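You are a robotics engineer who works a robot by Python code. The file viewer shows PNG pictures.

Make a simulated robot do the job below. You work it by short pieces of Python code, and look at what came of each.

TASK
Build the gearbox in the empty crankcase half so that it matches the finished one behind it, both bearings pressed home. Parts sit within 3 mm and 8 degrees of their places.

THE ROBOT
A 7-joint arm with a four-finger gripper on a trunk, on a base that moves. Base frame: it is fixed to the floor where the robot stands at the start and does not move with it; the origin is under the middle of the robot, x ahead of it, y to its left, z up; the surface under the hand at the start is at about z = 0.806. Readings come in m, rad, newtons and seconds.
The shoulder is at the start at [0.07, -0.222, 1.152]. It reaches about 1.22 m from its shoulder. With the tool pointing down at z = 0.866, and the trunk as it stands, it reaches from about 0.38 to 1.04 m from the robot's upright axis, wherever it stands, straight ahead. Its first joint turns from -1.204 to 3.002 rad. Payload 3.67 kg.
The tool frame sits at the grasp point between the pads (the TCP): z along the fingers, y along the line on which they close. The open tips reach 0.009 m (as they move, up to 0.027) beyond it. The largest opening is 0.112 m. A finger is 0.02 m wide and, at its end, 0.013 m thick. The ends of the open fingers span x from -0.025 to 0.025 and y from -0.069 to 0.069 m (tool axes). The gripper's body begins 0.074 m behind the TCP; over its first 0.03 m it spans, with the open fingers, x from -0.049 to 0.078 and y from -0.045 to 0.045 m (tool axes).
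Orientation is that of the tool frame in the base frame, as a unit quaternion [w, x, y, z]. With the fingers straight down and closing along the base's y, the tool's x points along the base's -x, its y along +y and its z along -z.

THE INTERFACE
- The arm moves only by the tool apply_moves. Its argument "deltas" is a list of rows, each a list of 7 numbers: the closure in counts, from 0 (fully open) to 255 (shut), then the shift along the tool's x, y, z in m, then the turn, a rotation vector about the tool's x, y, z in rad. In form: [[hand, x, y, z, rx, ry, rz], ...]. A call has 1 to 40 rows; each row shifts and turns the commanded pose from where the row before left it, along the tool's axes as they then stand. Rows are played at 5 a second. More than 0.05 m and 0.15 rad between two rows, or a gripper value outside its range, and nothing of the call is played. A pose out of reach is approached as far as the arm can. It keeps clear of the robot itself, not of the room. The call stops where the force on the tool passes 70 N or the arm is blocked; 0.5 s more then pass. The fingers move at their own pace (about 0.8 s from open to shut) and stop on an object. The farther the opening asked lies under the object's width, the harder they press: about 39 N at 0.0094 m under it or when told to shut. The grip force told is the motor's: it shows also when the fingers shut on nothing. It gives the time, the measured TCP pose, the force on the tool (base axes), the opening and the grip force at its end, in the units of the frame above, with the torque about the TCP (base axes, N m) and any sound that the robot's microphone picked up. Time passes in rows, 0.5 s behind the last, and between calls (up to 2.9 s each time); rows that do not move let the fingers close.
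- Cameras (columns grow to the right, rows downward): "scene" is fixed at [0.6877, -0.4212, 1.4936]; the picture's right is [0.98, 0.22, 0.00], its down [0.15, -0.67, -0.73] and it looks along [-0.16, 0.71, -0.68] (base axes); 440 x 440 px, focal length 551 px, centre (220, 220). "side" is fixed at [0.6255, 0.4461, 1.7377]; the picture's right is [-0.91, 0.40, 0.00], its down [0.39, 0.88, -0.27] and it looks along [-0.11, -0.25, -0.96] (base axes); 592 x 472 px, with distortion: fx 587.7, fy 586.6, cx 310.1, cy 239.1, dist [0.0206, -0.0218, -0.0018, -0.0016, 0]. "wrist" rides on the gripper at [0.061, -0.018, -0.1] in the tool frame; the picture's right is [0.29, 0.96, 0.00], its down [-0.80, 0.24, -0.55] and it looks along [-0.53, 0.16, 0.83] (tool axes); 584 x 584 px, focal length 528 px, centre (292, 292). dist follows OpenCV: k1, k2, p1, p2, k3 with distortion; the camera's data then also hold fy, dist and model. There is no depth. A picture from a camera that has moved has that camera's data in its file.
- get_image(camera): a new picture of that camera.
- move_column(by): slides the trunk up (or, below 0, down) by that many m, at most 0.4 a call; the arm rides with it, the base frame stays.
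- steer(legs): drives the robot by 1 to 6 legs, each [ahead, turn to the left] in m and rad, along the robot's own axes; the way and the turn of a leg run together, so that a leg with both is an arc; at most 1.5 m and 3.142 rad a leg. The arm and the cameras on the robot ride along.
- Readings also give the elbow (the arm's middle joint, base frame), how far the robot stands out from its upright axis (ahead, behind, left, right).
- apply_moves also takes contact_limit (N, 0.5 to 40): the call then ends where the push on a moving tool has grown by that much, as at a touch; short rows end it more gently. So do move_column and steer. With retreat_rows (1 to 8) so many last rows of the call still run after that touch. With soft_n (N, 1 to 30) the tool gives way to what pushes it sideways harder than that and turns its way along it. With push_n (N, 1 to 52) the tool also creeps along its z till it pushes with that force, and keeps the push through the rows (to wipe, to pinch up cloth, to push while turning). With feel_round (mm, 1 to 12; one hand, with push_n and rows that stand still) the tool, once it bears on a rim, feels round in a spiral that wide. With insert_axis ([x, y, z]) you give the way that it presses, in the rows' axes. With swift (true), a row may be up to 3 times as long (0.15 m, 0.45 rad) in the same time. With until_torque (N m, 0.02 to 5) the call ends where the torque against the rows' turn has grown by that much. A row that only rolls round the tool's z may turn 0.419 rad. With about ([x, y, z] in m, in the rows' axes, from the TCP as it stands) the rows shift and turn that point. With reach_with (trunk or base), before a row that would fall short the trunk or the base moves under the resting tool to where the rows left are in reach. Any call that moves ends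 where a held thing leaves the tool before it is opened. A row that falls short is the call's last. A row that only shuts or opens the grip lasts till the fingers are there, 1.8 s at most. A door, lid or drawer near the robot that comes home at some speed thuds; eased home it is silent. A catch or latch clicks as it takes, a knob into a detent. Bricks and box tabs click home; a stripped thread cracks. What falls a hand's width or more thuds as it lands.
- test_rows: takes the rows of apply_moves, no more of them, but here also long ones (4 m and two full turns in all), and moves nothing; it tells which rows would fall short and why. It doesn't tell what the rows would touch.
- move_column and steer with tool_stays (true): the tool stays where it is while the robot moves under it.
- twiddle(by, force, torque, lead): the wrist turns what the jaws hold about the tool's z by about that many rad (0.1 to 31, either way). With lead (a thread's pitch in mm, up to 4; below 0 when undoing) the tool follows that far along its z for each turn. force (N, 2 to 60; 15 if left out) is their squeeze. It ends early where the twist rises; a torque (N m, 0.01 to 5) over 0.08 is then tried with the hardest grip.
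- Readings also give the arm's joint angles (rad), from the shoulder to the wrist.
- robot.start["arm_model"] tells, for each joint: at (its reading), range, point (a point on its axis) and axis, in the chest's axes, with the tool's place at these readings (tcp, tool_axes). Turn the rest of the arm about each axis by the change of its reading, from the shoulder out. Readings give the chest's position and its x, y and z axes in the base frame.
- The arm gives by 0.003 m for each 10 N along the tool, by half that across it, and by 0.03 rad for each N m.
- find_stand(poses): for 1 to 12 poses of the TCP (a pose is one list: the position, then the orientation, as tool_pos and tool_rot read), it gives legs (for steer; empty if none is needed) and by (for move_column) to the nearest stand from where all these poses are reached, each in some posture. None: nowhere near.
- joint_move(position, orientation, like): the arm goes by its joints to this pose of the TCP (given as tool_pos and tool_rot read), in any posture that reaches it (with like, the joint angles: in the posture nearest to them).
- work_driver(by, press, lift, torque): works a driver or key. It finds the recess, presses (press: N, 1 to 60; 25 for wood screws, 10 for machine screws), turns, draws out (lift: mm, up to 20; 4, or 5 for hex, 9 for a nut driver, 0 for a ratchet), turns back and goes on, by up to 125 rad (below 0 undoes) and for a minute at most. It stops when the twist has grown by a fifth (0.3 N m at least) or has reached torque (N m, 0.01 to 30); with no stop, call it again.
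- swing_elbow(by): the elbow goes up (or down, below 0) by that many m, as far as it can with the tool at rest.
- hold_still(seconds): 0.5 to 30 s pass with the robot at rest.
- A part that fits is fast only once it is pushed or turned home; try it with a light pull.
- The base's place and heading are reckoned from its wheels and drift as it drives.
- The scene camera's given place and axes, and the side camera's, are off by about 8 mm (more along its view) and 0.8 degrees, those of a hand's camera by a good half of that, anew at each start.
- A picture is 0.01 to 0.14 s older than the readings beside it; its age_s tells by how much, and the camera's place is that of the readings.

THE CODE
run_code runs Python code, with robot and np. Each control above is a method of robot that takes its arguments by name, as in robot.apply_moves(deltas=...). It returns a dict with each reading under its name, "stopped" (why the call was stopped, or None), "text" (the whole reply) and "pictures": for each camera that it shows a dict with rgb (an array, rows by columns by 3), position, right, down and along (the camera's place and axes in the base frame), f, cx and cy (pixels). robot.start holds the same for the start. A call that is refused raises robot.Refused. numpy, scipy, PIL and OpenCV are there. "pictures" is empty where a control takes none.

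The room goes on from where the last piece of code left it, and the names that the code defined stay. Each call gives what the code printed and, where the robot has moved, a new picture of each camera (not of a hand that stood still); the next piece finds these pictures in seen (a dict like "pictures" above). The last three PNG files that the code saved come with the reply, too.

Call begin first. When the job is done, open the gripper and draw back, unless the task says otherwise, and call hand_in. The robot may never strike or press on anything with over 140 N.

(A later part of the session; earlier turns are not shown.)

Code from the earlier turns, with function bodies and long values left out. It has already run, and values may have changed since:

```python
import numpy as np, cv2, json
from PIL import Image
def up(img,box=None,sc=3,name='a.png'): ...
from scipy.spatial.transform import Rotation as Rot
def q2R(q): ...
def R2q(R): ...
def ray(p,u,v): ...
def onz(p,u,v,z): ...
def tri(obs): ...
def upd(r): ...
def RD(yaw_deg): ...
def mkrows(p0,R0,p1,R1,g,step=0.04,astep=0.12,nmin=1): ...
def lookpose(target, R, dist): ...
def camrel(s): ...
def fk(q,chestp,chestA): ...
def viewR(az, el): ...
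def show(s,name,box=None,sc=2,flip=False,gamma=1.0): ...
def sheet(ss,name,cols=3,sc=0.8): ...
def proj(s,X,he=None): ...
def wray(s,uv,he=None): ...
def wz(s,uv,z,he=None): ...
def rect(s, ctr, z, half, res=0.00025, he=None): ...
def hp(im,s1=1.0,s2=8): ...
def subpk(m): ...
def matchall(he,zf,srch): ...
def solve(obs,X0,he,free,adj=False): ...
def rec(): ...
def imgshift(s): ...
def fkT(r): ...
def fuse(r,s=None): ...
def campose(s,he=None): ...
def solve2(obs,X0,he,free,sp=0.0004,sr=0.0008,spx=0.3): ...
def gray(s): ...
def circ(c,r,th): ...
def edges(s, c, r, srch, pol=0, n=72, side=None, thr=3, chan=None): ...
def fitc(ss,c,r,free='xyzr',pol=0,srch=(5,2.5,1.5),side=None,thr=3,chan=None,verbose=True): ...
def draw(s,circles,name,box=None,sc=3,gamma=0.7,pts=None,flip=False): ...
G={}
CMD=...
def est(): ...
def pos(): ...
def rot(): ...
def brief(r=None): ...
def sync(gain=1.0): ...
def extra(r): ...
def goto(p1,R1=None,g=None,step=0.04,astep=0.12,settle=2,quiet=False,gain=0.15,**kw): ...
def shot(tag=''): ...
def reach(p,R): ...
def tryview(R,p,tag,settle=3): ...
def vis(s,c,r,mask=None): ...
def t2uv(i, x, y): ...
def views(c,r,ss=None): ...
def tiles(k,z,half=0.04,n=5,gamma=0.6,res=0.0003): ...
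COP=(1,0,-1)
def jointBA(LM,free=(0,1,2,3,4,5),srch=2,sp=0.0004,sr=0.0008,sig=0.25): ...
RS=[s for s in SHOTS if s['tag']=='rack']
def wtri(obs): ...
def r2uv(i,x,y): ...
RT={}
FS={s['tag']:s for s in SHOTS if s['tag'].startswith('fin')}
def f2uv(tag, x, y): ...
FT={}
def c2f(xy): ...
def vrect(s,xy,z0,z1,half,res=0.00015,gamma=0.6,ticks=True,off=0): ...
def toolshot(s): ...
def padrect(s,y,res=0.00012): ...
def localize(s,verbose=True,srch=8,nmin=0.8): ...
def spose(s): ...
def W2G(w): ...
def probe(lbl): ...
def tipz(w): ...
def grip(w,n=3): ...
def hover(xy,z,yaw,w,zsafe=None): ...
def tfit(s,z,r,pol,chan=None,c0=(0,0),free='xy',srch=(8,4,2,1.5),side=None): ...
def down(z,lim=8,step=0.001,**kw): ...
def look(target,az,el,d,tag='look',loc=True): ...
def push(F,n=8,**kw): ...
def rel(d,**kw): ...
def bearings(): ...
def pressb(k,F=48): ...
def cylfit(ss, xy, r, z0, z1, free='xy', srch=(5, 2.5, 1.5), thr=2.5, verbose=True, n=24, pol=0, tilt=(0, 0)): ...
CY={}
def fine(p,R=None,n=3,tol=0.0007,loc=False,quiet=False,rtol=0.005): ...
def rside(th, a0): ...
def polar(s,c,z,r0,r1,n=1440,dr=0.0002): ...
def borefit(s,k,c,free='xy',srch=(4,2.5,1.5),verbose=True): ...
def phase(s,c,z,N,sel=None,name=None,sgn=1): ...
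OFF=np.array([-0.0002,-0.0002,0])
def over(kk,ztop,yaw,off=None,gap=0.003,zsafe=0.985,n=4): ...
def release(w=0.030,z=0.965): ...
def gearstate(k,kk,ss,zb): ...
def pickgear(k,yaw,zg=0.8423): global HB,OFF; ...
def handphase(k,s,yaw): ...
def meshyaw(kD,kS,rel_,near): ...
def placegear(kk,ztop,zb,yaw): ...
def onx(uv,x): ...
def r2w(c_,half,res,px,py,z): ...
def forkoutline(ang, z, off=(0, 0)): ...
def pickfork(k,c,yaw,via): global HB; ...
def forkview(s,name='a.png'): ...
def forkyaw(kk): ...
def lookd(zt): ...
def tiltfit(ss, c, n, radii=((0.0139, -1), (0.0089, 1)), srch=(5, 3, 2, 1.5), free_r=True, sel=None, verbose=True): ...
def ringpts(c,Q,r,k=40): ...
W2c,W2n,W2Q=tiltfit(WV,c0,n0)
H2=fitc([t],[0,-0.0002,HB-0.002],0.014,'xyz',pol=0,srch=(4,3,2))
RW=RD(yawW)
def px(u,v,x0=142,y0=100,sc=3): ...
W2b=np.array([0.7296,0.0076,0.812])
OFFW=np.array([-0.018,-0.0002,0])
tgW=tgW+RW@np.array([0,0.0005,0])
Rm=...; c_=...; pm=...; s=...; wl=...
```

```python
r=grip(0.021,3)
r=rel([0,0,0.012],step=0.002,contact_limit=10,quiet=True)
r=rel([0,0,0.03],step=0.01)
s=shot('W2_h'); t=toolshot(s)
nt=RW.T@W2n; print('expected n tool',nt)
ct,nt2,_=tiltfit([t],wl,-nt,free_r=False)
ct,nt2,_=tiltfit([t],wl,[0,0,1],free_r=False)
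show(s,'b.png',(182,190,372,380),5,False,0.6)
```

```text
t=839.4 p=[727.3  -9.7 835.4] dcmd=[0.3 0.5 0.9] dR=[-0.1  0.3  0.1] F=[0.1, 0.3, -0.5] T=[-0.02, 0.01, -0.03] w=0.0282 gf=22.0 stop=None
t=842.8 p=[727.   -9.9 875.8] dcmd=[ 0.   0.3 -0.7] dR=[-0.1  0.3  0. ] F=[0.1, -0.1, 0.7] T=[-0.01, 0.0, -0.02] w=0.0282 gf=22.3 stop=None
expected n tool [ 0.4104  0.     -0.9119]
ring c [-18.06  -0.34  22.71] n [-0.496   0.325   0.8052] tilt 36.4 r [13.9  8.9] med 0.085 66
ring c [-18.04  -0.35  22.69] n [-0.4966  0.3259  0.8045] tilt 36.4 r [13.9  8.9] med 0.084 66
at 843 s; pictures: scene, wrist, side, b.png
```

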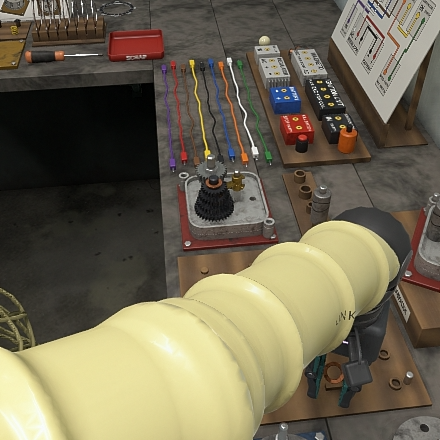

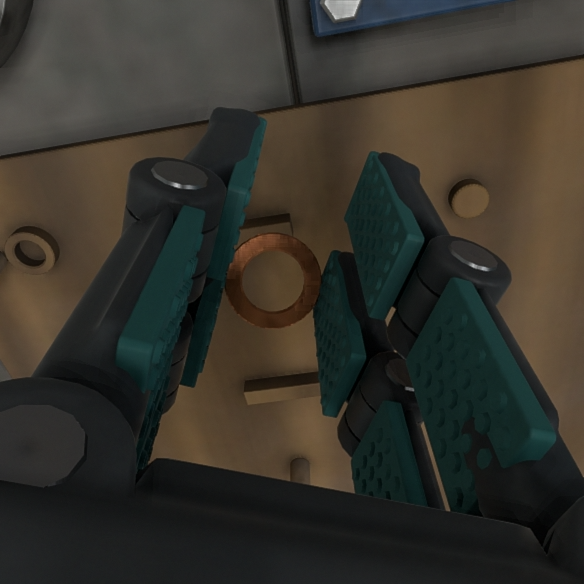

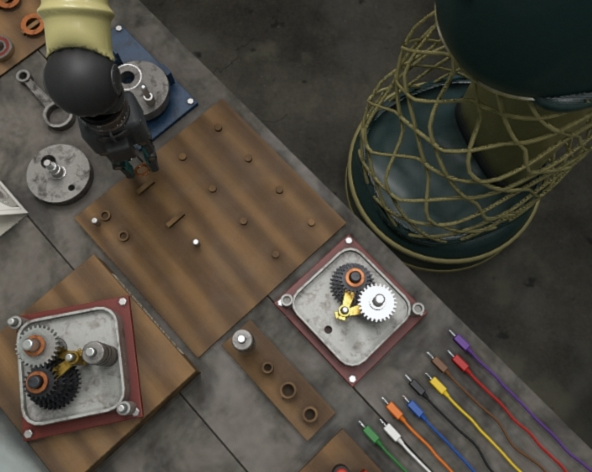

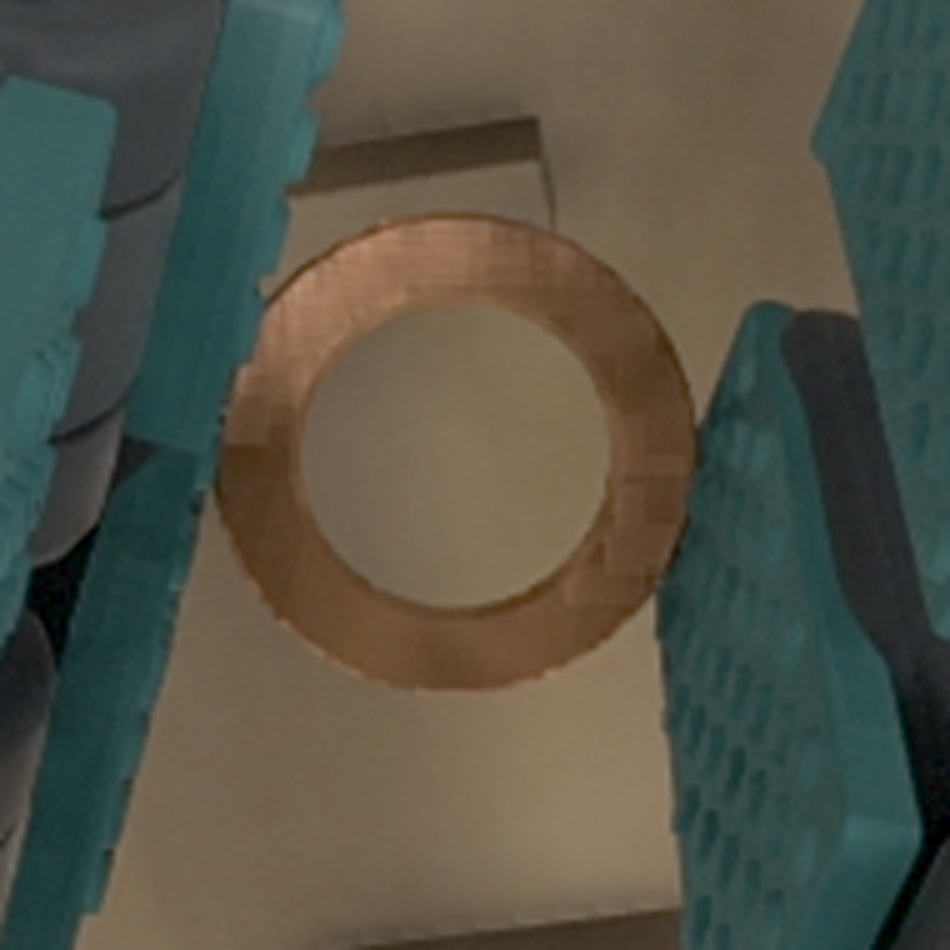

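```python
ntool=np.array([0.40,0,-0.9165]); ntool/=np.linalg.norm(ntool)
wtop=np.array([-0.0179,-0.0003,0.0228]); wbot=wtop-0.002*ntool
ax=np.cross(ntool,[0,0,-1.]); Rt=Rot.from_rotvec(ax/np.linalg.norm(ax)*np.arcsin(np.linalg.norm(ax))).as_matrix()
def w2pose(yaw,zb):
    R=RD(yaw)@Rt; return np.r_[G['ps'][:2],zb]-R@wbot,R
r=goto([*CMD['p'][:2],0.985],quiet=True,gain=0)
r=goto([0.50,0.33,0.99],RD(45),quiet=False,gain=0,step=0.035,astep=0.08)
for yaw in (30,45,60):
    p,R=w2pose(yaw,0.93); print(yaw,R@ntool,p,reach(p,R)[1][:200])
s=shot('W2_h2'); t=toolshot(s); ct,nt2,_=tiltfit([t],wtop,-ntool,free_r=False)
```

```text
t=847.5 p=[499.1 331.5 989.4] dcmd=[-0.9  1.5 -0.6] dR=[0.  0.1 0.3] F=[0.8, 0.0, 0.1] T=[-0.01, 0.01, -0.03] w=0.0282 gf=22.3 stop=None
30 [0. 0. 1.] [0.4713 0.3516 0.9601] every row is in reach
45 [0. 0. 1.] [0.4724 0.35   0.9601] every row is in reach
60 [0. 0. 1.] [0.4739 0.3488 0.9601] every row is in reach
ring c [-18.02  -0.11  22.78] n [-0.4578  0.013   0.889 ] tilt 27.3 r [13.9  8.9] med 0.071 135
at 847 s; pictures: scene, wrist, side
```

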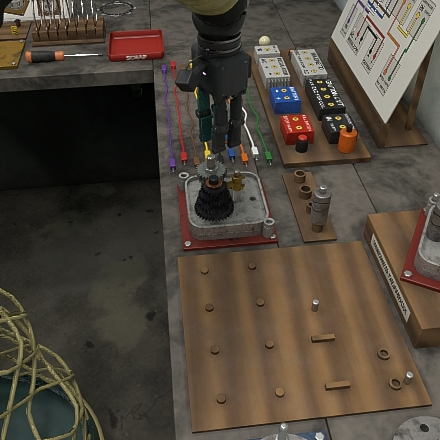

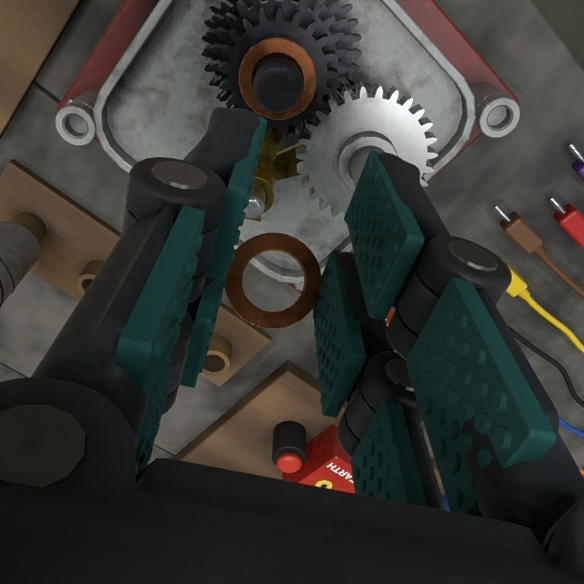

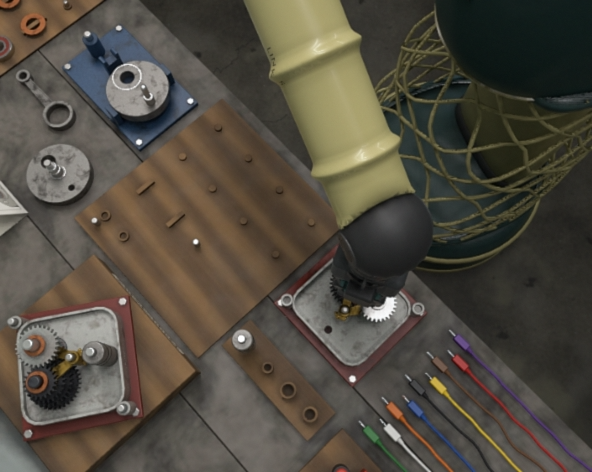

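```python
ntool=np.array([np.sin(np.radians(25)),0,-np.cos(np.radians(25))])
wtop=np.array([-0.0180,-0.0002,0.0228]); wbot=wtop-0.002*ntool
ax=np.cross(ntool,[0,0,-1.]); Rt=Rot.from_rotvec(ax/np.linalg.norm(ax)*np.arcsin(np.linalg.norm(ax))).as_matrix()
p,R=w2pose(35,0.955); r=goto(p,R,step=0.02,astep=0.06)
p,R=w2pose(35,0.93); r=goto(p,R,step=0.01)
p,R=w2pose(35,0.9186); s=fine(p,R,n=4,tol=0.0004,loc=True)
pm,Rm=spose(s); print('washer bottom',pm+Rm@wbot,G['ps'])
draw(s,[[*G['ps'][:2],0.9156,0.0065]],'a.png',(182,190,372,380),5,0.6)
```

```text
t=849.7 p=[471.7 352.7 985.3] dcmd=[-0.5  1.4  0.1] dR=[-0.1 -0.1  0.3] F=[-0.2, 0.1, 0.6] T=[-0.01, 0.0, -0.01] w=0.0282 gf=22.0 stop=None
t=850.8 p=[471.6 352.8 959.7] dcmd=[-0.6  1.5 -0.5] dR=[-0.2 -0.1 -0.3] F=[-0.4, -0.3, -0.5] T=[0.01, -0.06, -0.02] w=0.0282 gf=22.1 stop=None
fine it 1 err [ 0.19  0.04 -0.66] rot [-3.5 -2.2 -3.8] loc
washer bottom [0.4781 0.3549 0.9179] [0.4778 0.355  0.8299 0.0178]
at 851 s; pictures: scene, wrist, side, a.png
```

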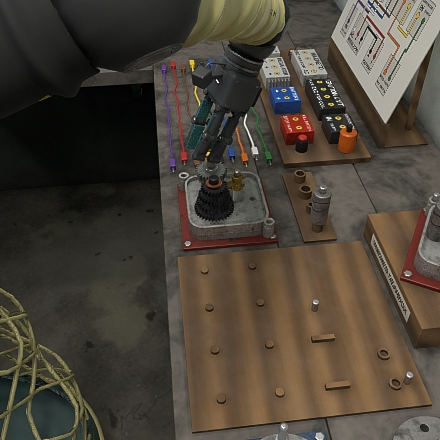

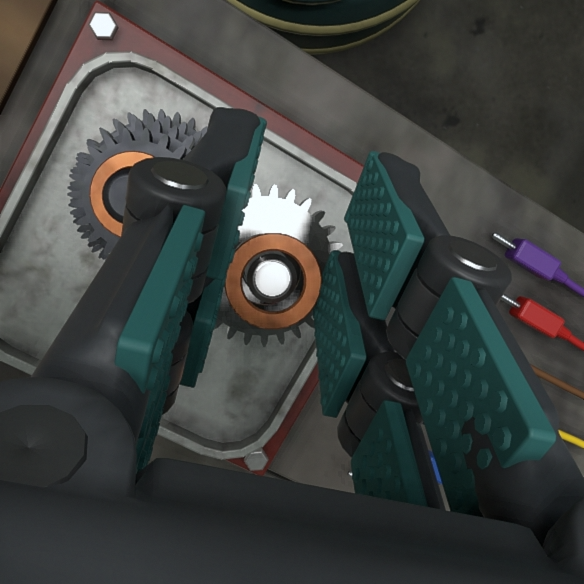

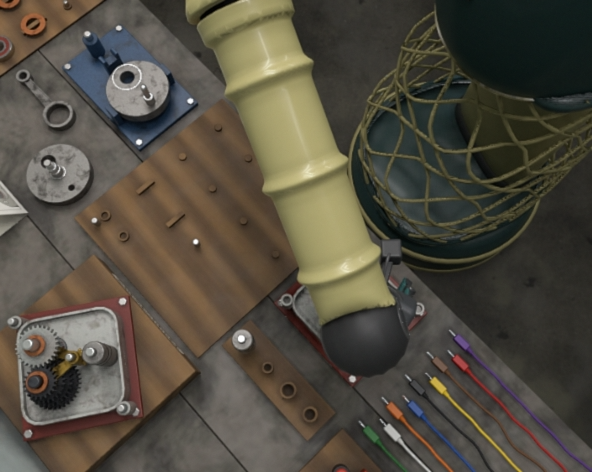

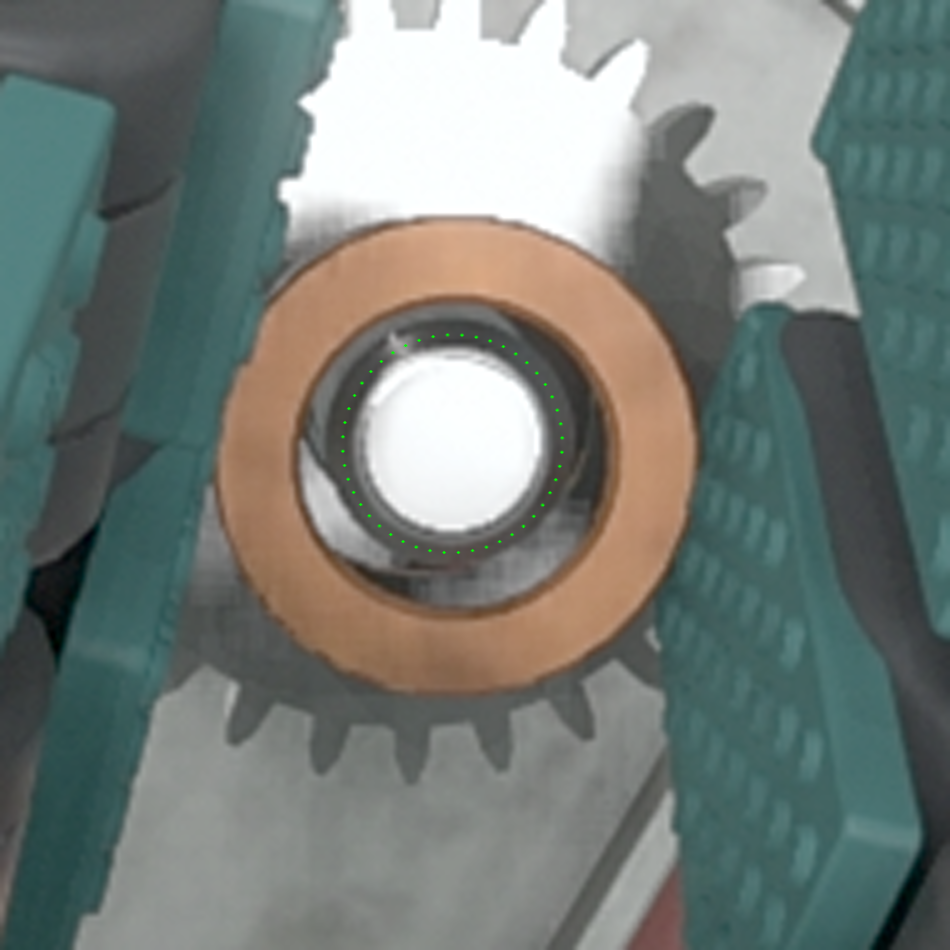

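```python
p,R=w2pose(35,0.8950)
r=down(p[2],3,0.001)
s=shot('in'); localize(s); pm,Rm=spose(s); print('washer bottom',pm+Rm@wbot)
show(s,'b.png',(162,170,392,400),4,False,0.6)
```

```text
t=856.8 p=[472.4 349.  924.3] dcmd=[ 0.2 -2.3 -0.9] dR=[-0.2 -0.1 -0.2] F=[0.3, -0.4, 0.2] T=[0.0, 0.01, 0.01] w=0.0282 gf=21.9 stop=None
loc n=14 adj=[-0.45  1.12  0.67  0.04 -0.05  0.91] med=0.09px
washer bottom [0.4778 0.3537 0.8947]
at 857 s; pictures: scene, wrist, side, b.png
```

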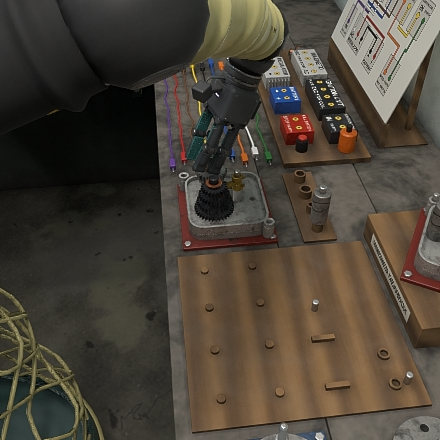

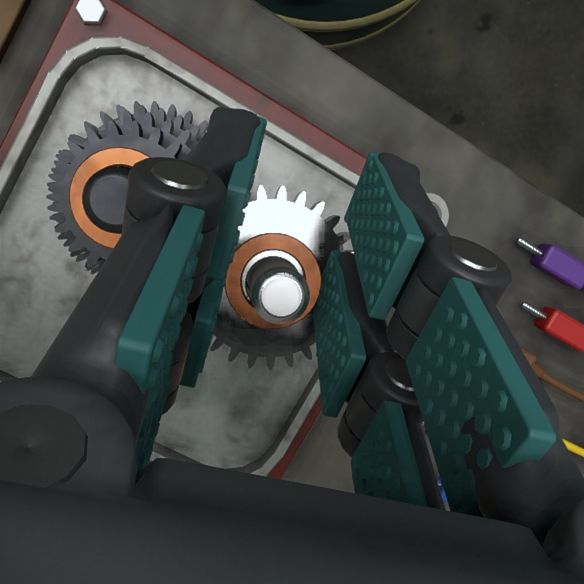

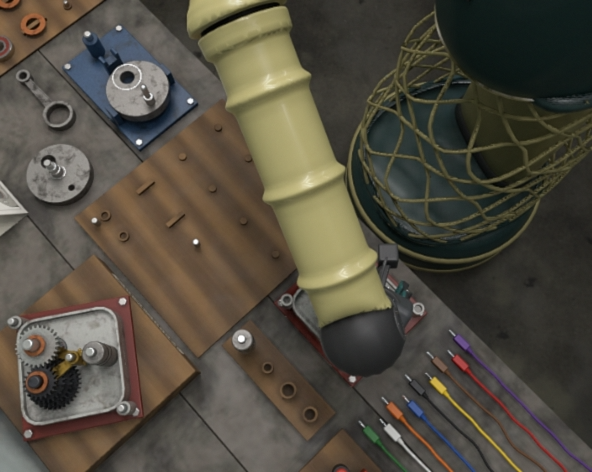

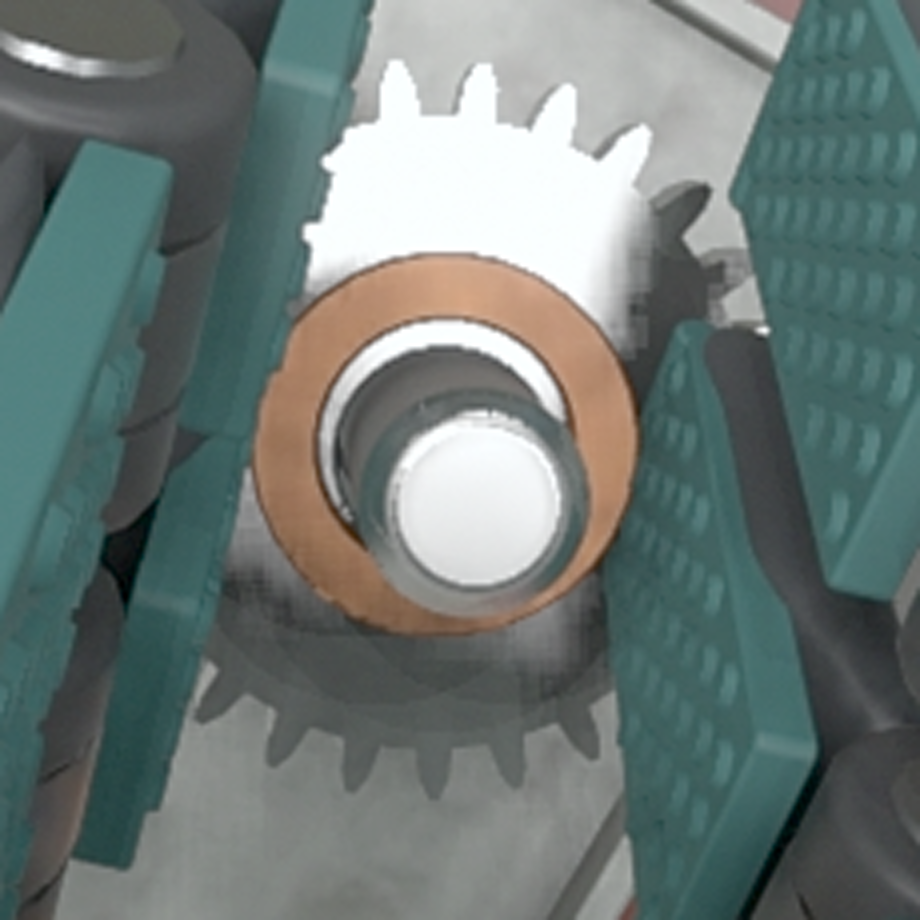

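```python
s=fine(p,R,n=3,tol=0.0005,loc=True)
r=down(CMD['p'][2]-0.0012,3,0.0006)
s=shot('in'); localize(s); pm,Rm=spose(s); print('washer bottom',pm+Rm@wbot)
r=release(0.035,0.975)
s=shot('W2_done'); localize(s)
H=fitc([s],[*G['ps'][:2],0.8955],0.014,'xyz',pol=0,srch=(4,3,2),chan=COP)
H2=fitc([s],[*G['pb'][:2],0.8955],0.014,'xyz',pol=0,srch=(4,3,2),chan=COP)
draw(s,[H,H2],'a.png',(92,100,442,450),3,0.6)
```

```text
fine it 3 err [ 0.18 -0.23  0.31] rot [-2.6 -1.5 -3.9] loc
t=859.9 p=[472.9 350.7 924.5] dcmd=[ 0.7 -0.6  0.4] dR=[-0.1 -0.1 -0.3] F=[0.7, -0.4, 0.1] T=[0.0, -0.02, 0.0] w=0.0282 gf=22.0 stop=None
loc n=15 adj=[-0.45  0.41 -0.01 -0.07  0.05  1.07] med=0.18px
washer bottom [0.4782 0.3549 0.894 ]
t=861.1 p=[472.3 350.3 924.6] dcmd=[ 0.1 -1.   0.5] dR=[-0.2 -0.  -0.4] F=[-0.7, -1.1, -0.4] T=[0.0, -0.01, 0.01] w=0.0349 gf=0.1 stop=None
loc n=28 adj=[-0.39  0.41 -0.08 -0.02  0.16  1.12] med=0.18px
circle [478.3  355.56 890.2   14.  ] n 72 med 0.04
Traceback (most recent call last):
  File "code94", line 7, in <module>
    H2=fitc([s],[*G['pb'][:2],0.8955],0.014,'xyz',pol=0,srch=(4,3,2),chan=COP)
  File "code15", line 39, in fitc
    r_=least_squares(f,x[idx],loss='cauchy',f_scale=0.15,x_scale=1e-3); x[idx]=r_.x
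  File "code15", line 38, in f
    return np.concatenate(out)
           ~~~~~~~~~~~~~~^^^^^
ValueError: need at least one array to concatenate
at 864 s; pictures: scene, wrist, side
```

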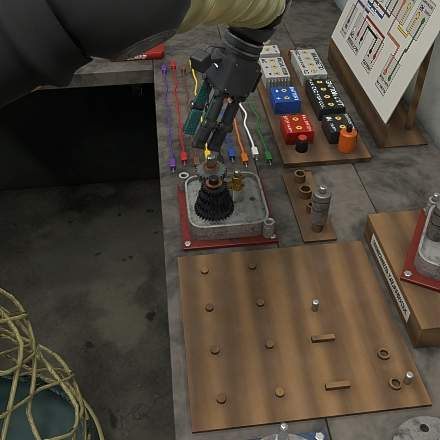

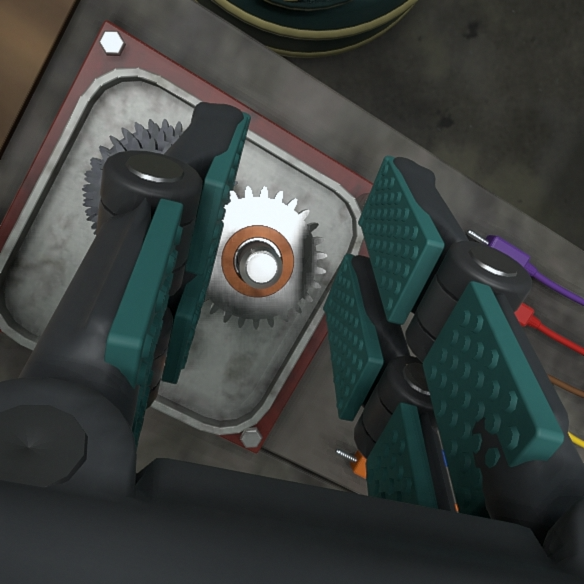

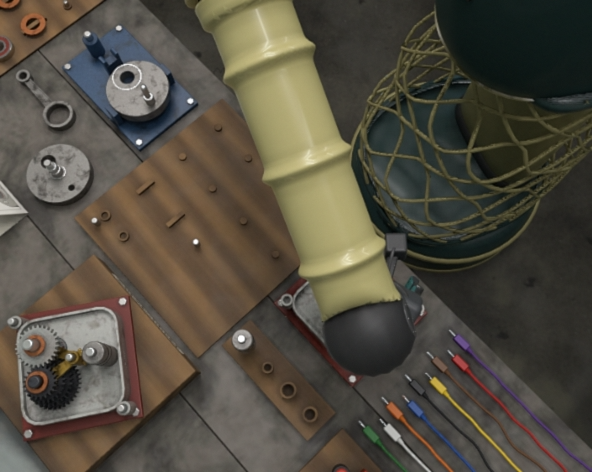

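```python
r=goto([*CMD['p'][:2],1.0],quiet=True,gain=0); r=grip(0.112,4)
tgt=np.r_[(G['pb'][:2]+G['ps'][:2])/2,0.885]
for az,el in [(20,25),(60,55),(110,55),(20,60),(-20,55)]:
    R=viewR(az,el); p=lookpose(tgt,R,0.24); print(az,el,p,reach(p,R)[1][:100])
```

```text
t=865.8 p=[ 471.4  351.  1000.1] dcmd=[-0.9  0.4  0.1] dR=[-0.  -0.  -0.1] F=[0.0, 0.4, -0.4] T=[-0.01, 0.0, 0.01] w=0.1114 gf=0.1 stop=None
20 25 [0.4359 0.3138 0.9941] every row is in reach
60 55 [0.4359 0.2449 0.9528] every row is in reach
110 55 [0.5209 0.2378 0.9528] every row is in reach
20 60 [0.3862 0.2957 0.9438] every row is in reach
-20 55 [0.3911 0.3666 0.9528] every row is in reach
at 866 s; pictures: scene, wrist, side
```

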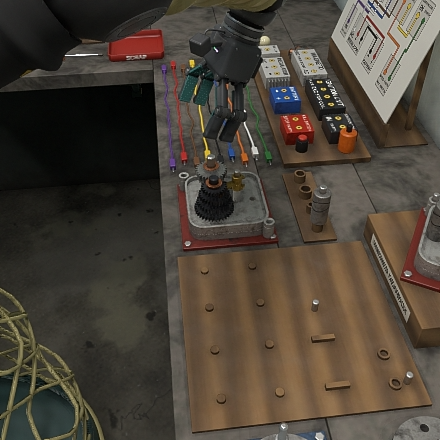

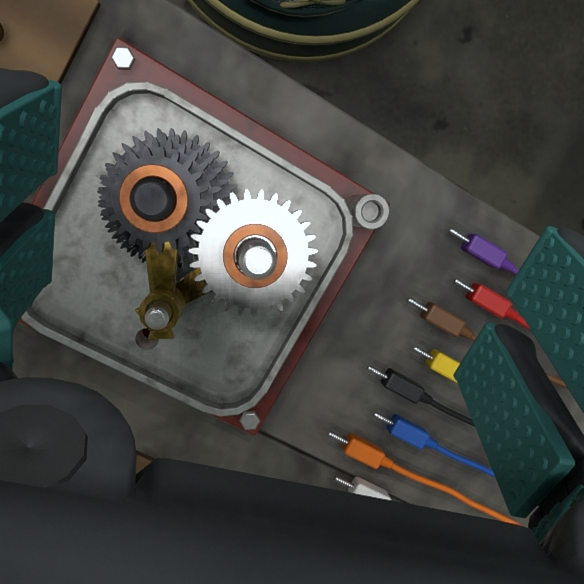

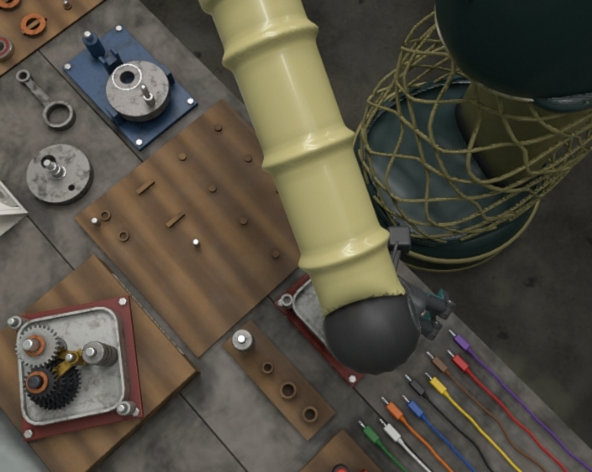

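```python
CV=[look(tgt,az,el,0.25,'cv') for az,el in [(20,25),(65,55),(20,60),(-20,55)]]
for k in ('pb','ps'):
    print(k,G[k][:2]); c_,n_,_=tiltfit(CV,[*G[k][:2],0.8955],[0,0.001,1],radii=((0.0139,-1),),srch=(5,3,2,1.5))
fs=[FS[k] for k in ('fin0','fin_17_55','fin_55_60','fin_-15_68')]
for k in ('DS','SS'):
    print(k,FT[k]); c_,n_,_=tiltfit(fs,[*FT[k][:2],0.9455],[0,0.001,1],radii=((0.0139,-1),),srch=(5,3,2,1.5))
show(CV[2],'a.png',(122,150,462,440),3,True,0.6)
show(FS['fin_17_55'],'b.png',(92,100,492,440),3,True,0.6)
```

```text
loc n=42 adj=[-0.54  0.55  0.56  0.16 -0.17  1.14] med=0.15px
loc n=37 adj=[-0.8  -0.3  -0.   -0.06  0.13 -0.04] med=0.11px
loc n=9 adj=[-0.82  0.25 -0.08  0.02  0.14  0.21] med=0.16px
loc n=33 adj=[ 0.03  0.1  -0.07 -0.01  0.1   0.2 ] med=0.14px
pb [0.4942 0.31  ]
ring c [494.41 309.83 894.72] n [-0.0213 -0.0158  0.9996] tilt 1.5 r [14.1087] med 0.154 240
ps [0.4778 0.355 ]
ring c [478.05 355.05 894.8 ] n [-0.0199 -0.0174  0.9997] tilt 1.5 r [13.951] med 0.129 229
DS [0.94   0.2817 0.9558]
ring c [939.67 281.7  945.54] n [-0.0545 -0.0036  0.9985] tilt 3.1 r [13.8841] med 0.233 224
SS [0.9301 0.235  0.9656]
ring c [930.16 234.9  945.51] n [-0.0386  0.0072  0.9992] tilt 2.3 r [13.8339] med 0.222 226
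at 876 s; pictures: scene, wrist, side, a.png, b.png
```

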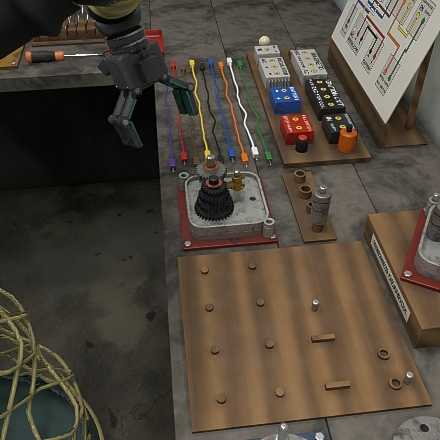

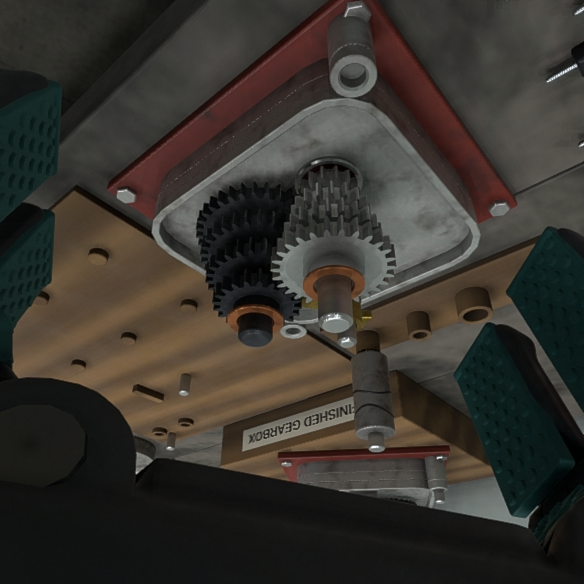

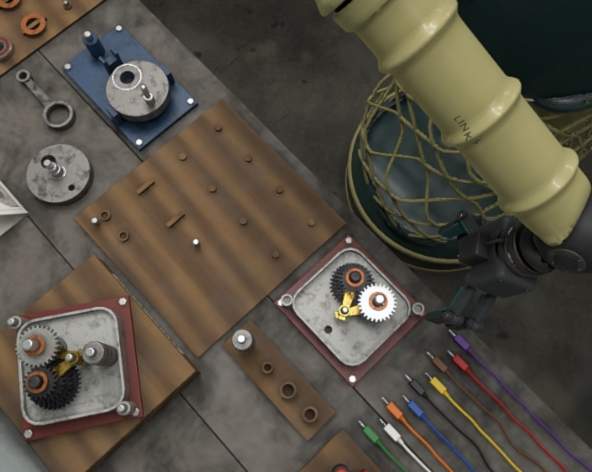

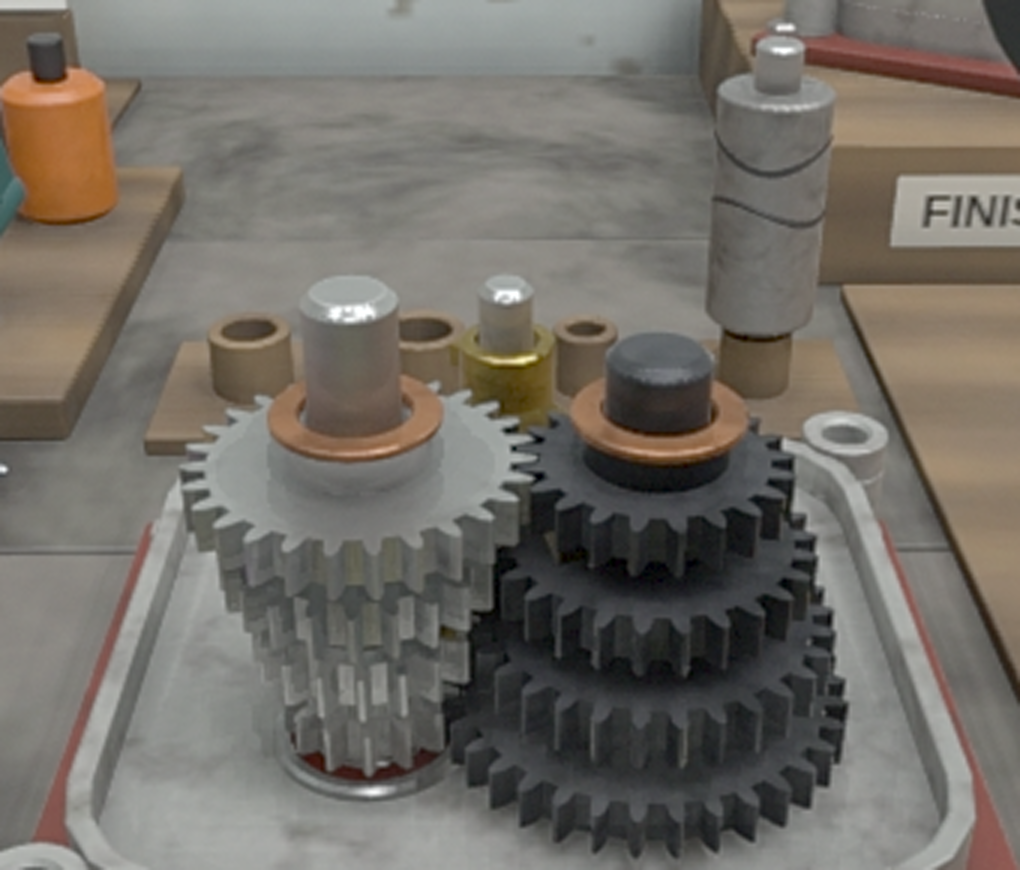

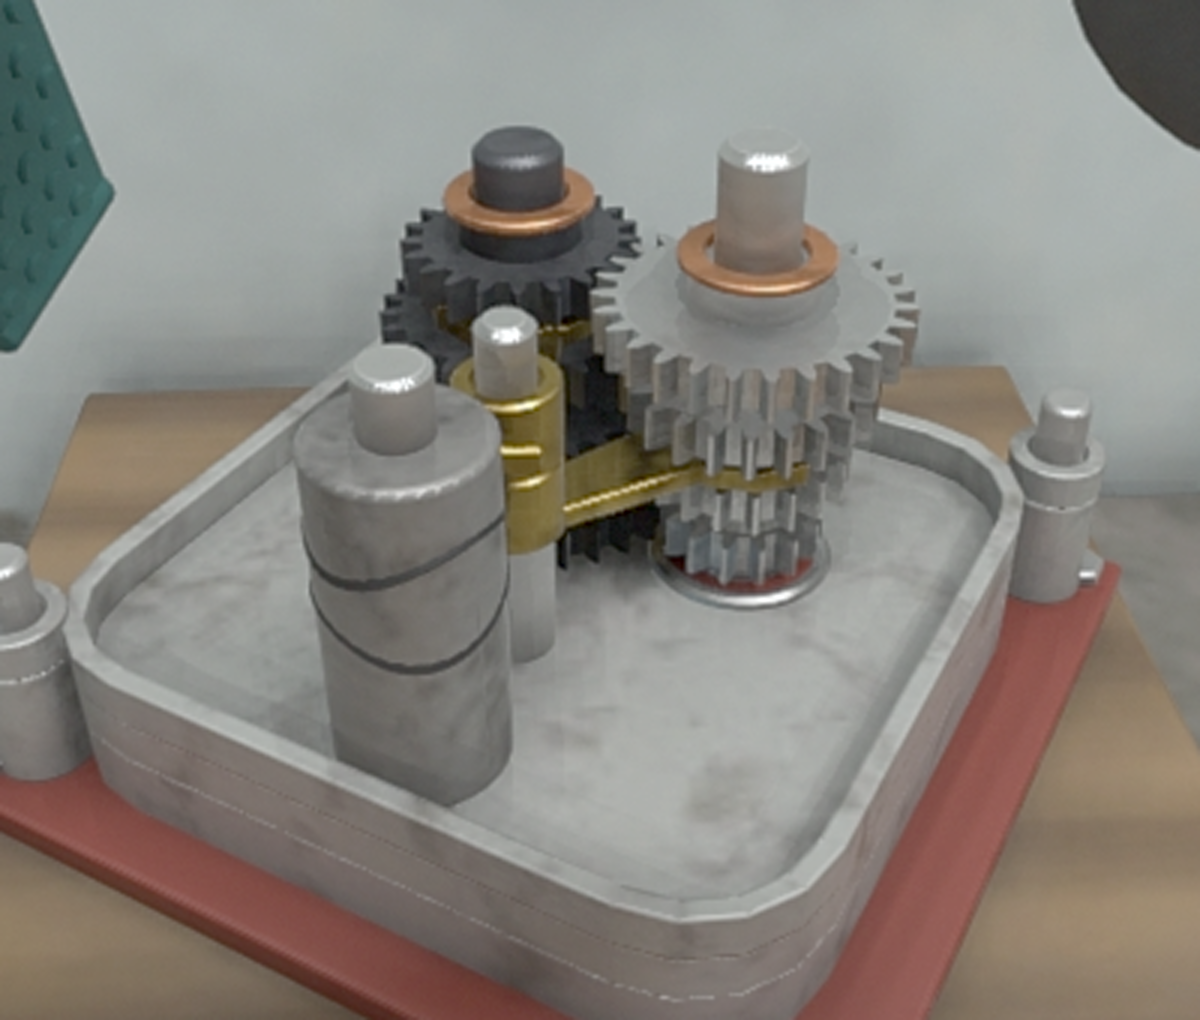

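```python
print(RT, CY)
def unwrap(s,c,z0,z1,r=0.015,maxang=75):
    th=np.radians(np.arange(0,360,0.5)); zs=np.arange(z1,z0,-0.00015)
    TH,ZS=np.meshgrid(th,zs); X=np.stack([c[0]+r*np.cos(TH),c[1]+r*np.sin(TH),ZS],-1)
    uv=proj(s,X).astype(np.float32); g=s['rgb'].astype(np.float32).mean(-1)
    im=cv2.remap(g,uv[...,0],uv[...,1],cv2.INTER_CUBIC)
    cam=campose(s)[0]; d=cam[:2]-X[...,:2]; d/=np.linalg.norm(d,axis=-1,keepdims=True)
    vis=(d[...,0]*np.cos(TH)+d[...,1]*np.sin(TH))>np.cos(np.radians(maxang))
    return im,vis,th,zs
def panel(ss,c,dz):
    out=[]
    for s in ss:
        im,vis,th,zs=unwrap(s,c,0.845+dz,0.893+dz)
        im=im/np.maximum(cv2.GaussianBlur(im,(0,0),sigmaX=3,sigmaY=25),1)*150
        im[~vis]=40; out.append(im[::2]); out.append(np.full((3,720),255))
    return np.clip(np.vstack(out),0,255).astype(np.uint8)
DR=np.array([0.6790,0.3285])
a=panel(RS+[CV[2]],DR,-0.0026); b=panel([FS[k] for k in ('fin_-42_68','fin_-15_68','fin_17_68','fin_55_68','fin_90_68')],FT['drum'],0.050)
h=max(len(a),len(b)); Image.fromarray(np.hstack([a[:h],np.full((h,10),255,np.uint8),b[:h]])).save('a.png')
```

```text
{'drum': array([0.6794, 0.3284, 0.9029]), 'rod': array([0.6625, 0.3733, 0.8951]), 'DS': array([0.6464, 0.4163, 0.903 ]), 'SS': array([0.6299, 0.461 , 0.9126])} {'DS': array([0.6463, 0.4166, 0.0083, 0.    , 0.    ]), 'SS': array([0.6298, 0.4615, 0.0074, 0.    , 0.    ]), 'rod': array([0.6622, 0.3736, 0.005 , 0.    , 0.    ]), 'drum': array([0.6788, 0.3285, 0.0149, 0.    , 0.    ])}
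at 876 s; pictures: a.png
```

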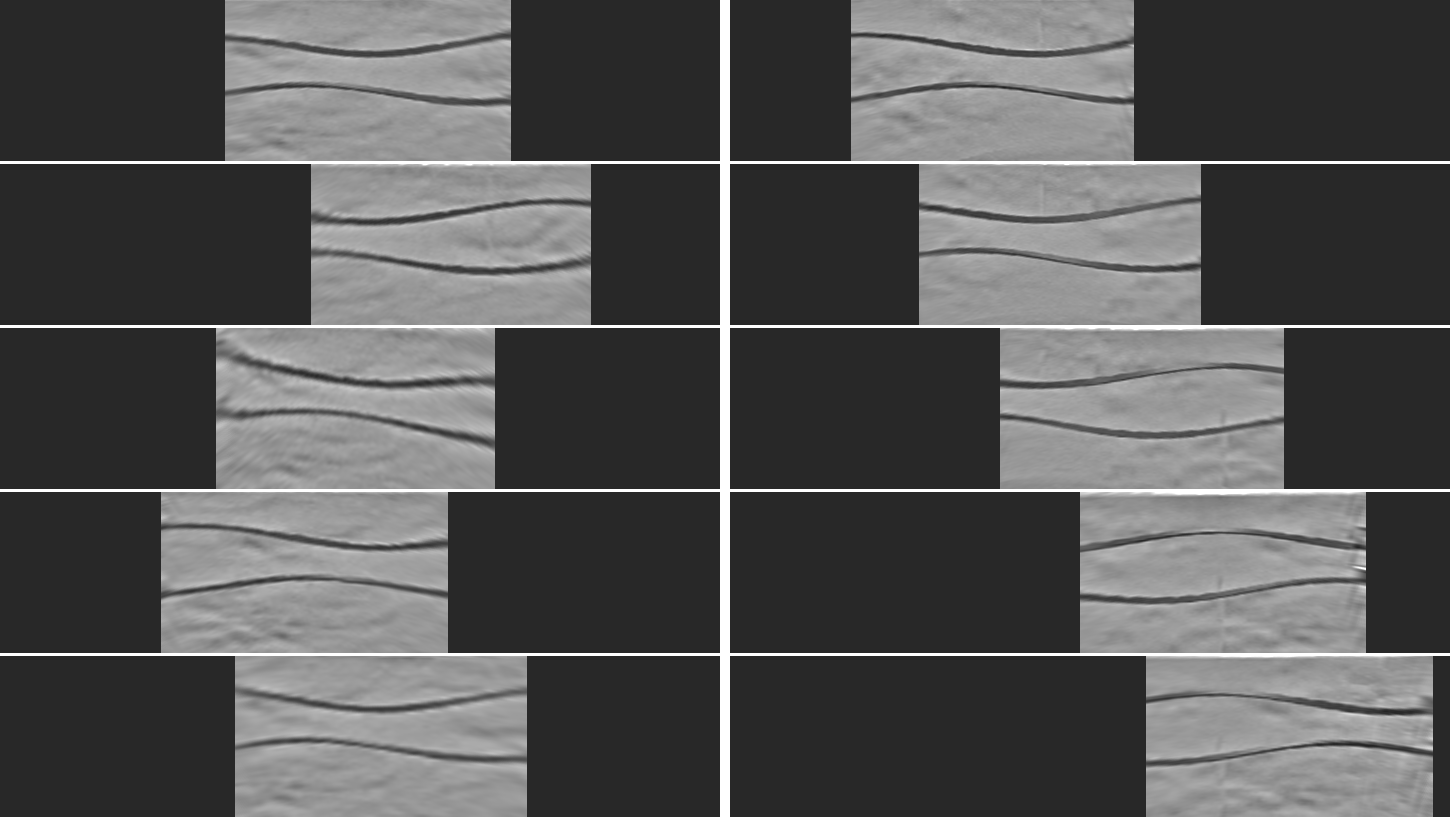

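```python
r=goto([0.42,0.36,1.02],RD(20),g=W2G(0.042),quiet=True,gain=0,settle=0)
DRc=np.array([0.6790,0.3285])
R=RD(20); tgD=np.r_[DRc,0]-R@OFF
hover(tgD,0.945,20,0.042,zsafe=1.0)
s=fine([tgD[0],tgD[1],0.935],R,n=2)
H=fitc([s],[*DRc,0.891],0.0149,'xy',pol=0,srch=(4,3,2))
draw(s,[H,[*H[:2],0.903,0.005]],'a.png',(142,60,442,360),3,0.6)
```

```text
t=880.8 p=[678.  327.9 945.8] dcmd=[-0.7 -0.7  0.8] dR=[-0.1 -0.2  0.1] F=[0.6, -0.3, -0.7] T=[0.0, 0.03, 0.01] w=0.0418 gf=0.1 stop=None
fine it 1 err [-0.26  0.4   0.55] rot [-1.1 -3.8  1.2] 
circle [679.79 328.43 891.    14.9 ] n 47 med 0.084
at 882 s; pictures: scene, wrist, side, a.png
```

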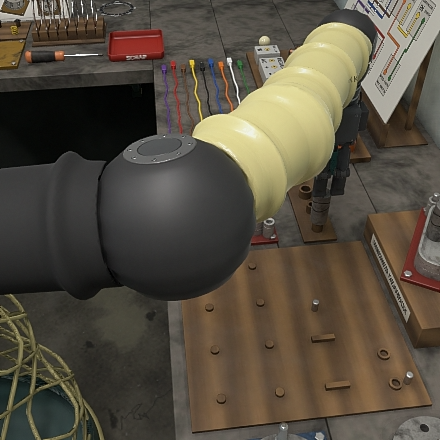

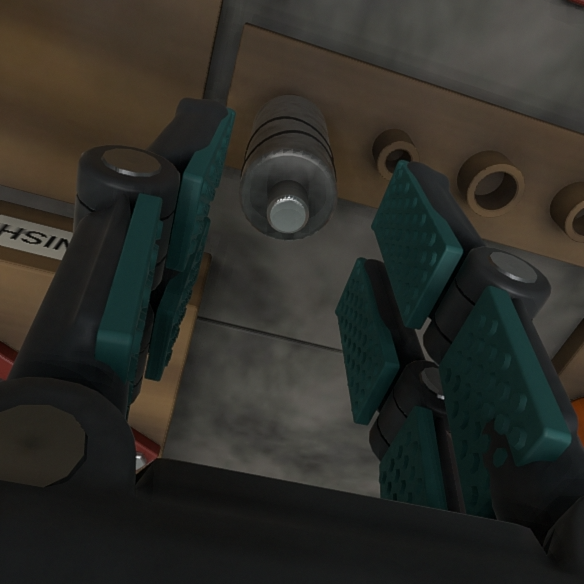

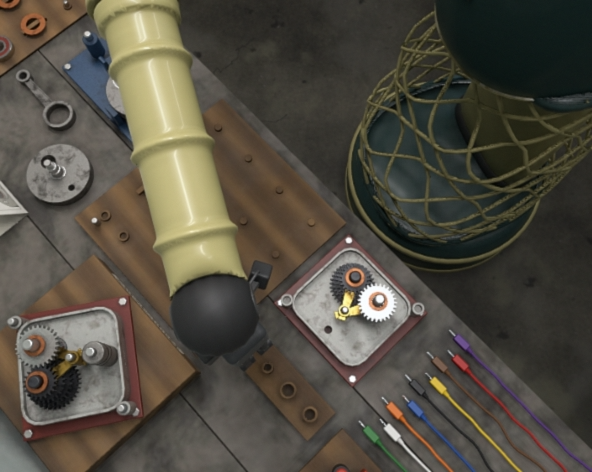

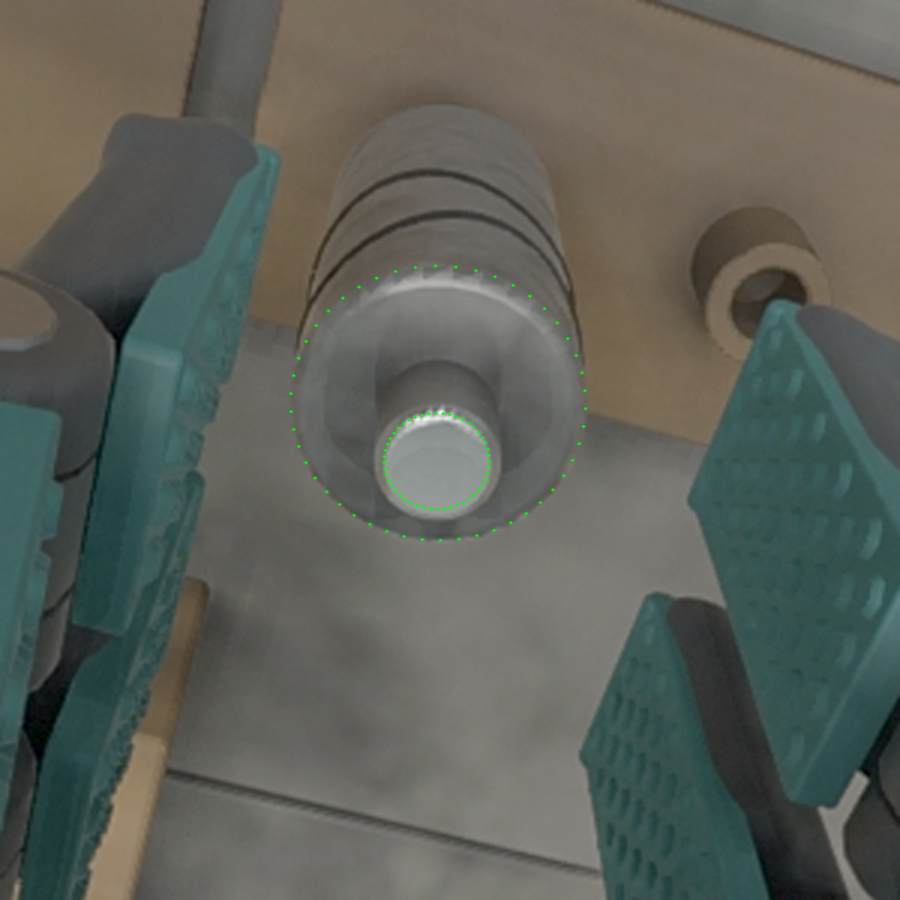

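```python
DRc=np.array([0.6793,0.3285]); tgD=np.r_[DRc,0]-R@OFF
r=down(0.893,4,0.003)
s=fine([tgD[0],tgD[1],0.893],R,n=4,tol=0.0005,rtol=0.004)
r=grip(0.034,2); r=grip(0.026,2); r=grip(0.018,3)
sg=shot('drum_g'); HB=sg['P'][2]-0.806; print('HB',HB)
r=rel([0,0,0.028],step=0.002,contact_limit=12)
if not r['stopped']:
    r=rel([0,0,0.04],step=0.01)
s=shot('drum_h'); t=toolshot(s)
Ht=fitc([t],[0,0,HB-0.085],0.0149,'xy',pol=0,srch=(4,3,2))
draw(t,[Ht,[*Ht[:2],HB-0.021,0.0149]],'a.png',(142,60,442,400),3,0.6)
```

```text
t=885.2 p=[679.  330.9 890.6] dcmd=[ 0.3  2.3 -2.4] dR=[-0.  -0.1  0.2] F=[0.3, -1.7, 0.3] T=[0.01, 0.0, -0.01] w=0.0418 gf=0.1 stop=None
fine it 4 err [-0.82 -0.06 -0.35] rot [ 0.  -1.9  0.6] 
t=889.0 p=[678.4 328.6 892.8] dcmd=[-0.6 -0.1 -0.2] dR=[ 0.  -0.1  0.1] F=[0.1, -0.8, 0.1] T=[-0.03, -0.03, 0.0] w=0.0338 gf=0.1 stop=None
t=889.8 p=[678.5 328.6 892.8] dcmd=[-0.5 -0.1 -0.2] dR=[ 0.  -0.1  0.1] F=[0.3, 0.3, 1.3] T=[0.04, 0.0, 0.0] w=0.0279 gf=7.2 stop=None
t=890.8 p=[678.9 328.5 892.9] dcmd=[-0.1 -0.1 -0.1] dR=[ 0.  -0.   0.1] F=[-1.1, -0.4, 0.5] T=[0.03, 0.02, 0.0] w=0.0279 gf=37.8 stop=None
HB 0.08697730734723774
t=894.4 p=[679.2 327.4 921.2] dcmd=[ 0.2 -1.2  0.2] dR=[ 0.  -0.   0.1] F=[0.0, -0.2, -3.5] T=[0.0, -0.01, -0.01] w=0.0279 gf=36.9 stop=None
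t=895.9 p=[679.1 328.9 961.1] dcmd=[0.1 0.3 0.1] dR=[-0.   0.   0.1] F=[0.3, 0.0, -3.0] T=[0.02, -0.02, -0.03] w=0.0279 gf=37.4 stop=None
circle [ 0.29 -0.27  1.98 14.9 ] n 52 med 0.106
at 896 s; pictures: scene, wrist, side, a.png
```

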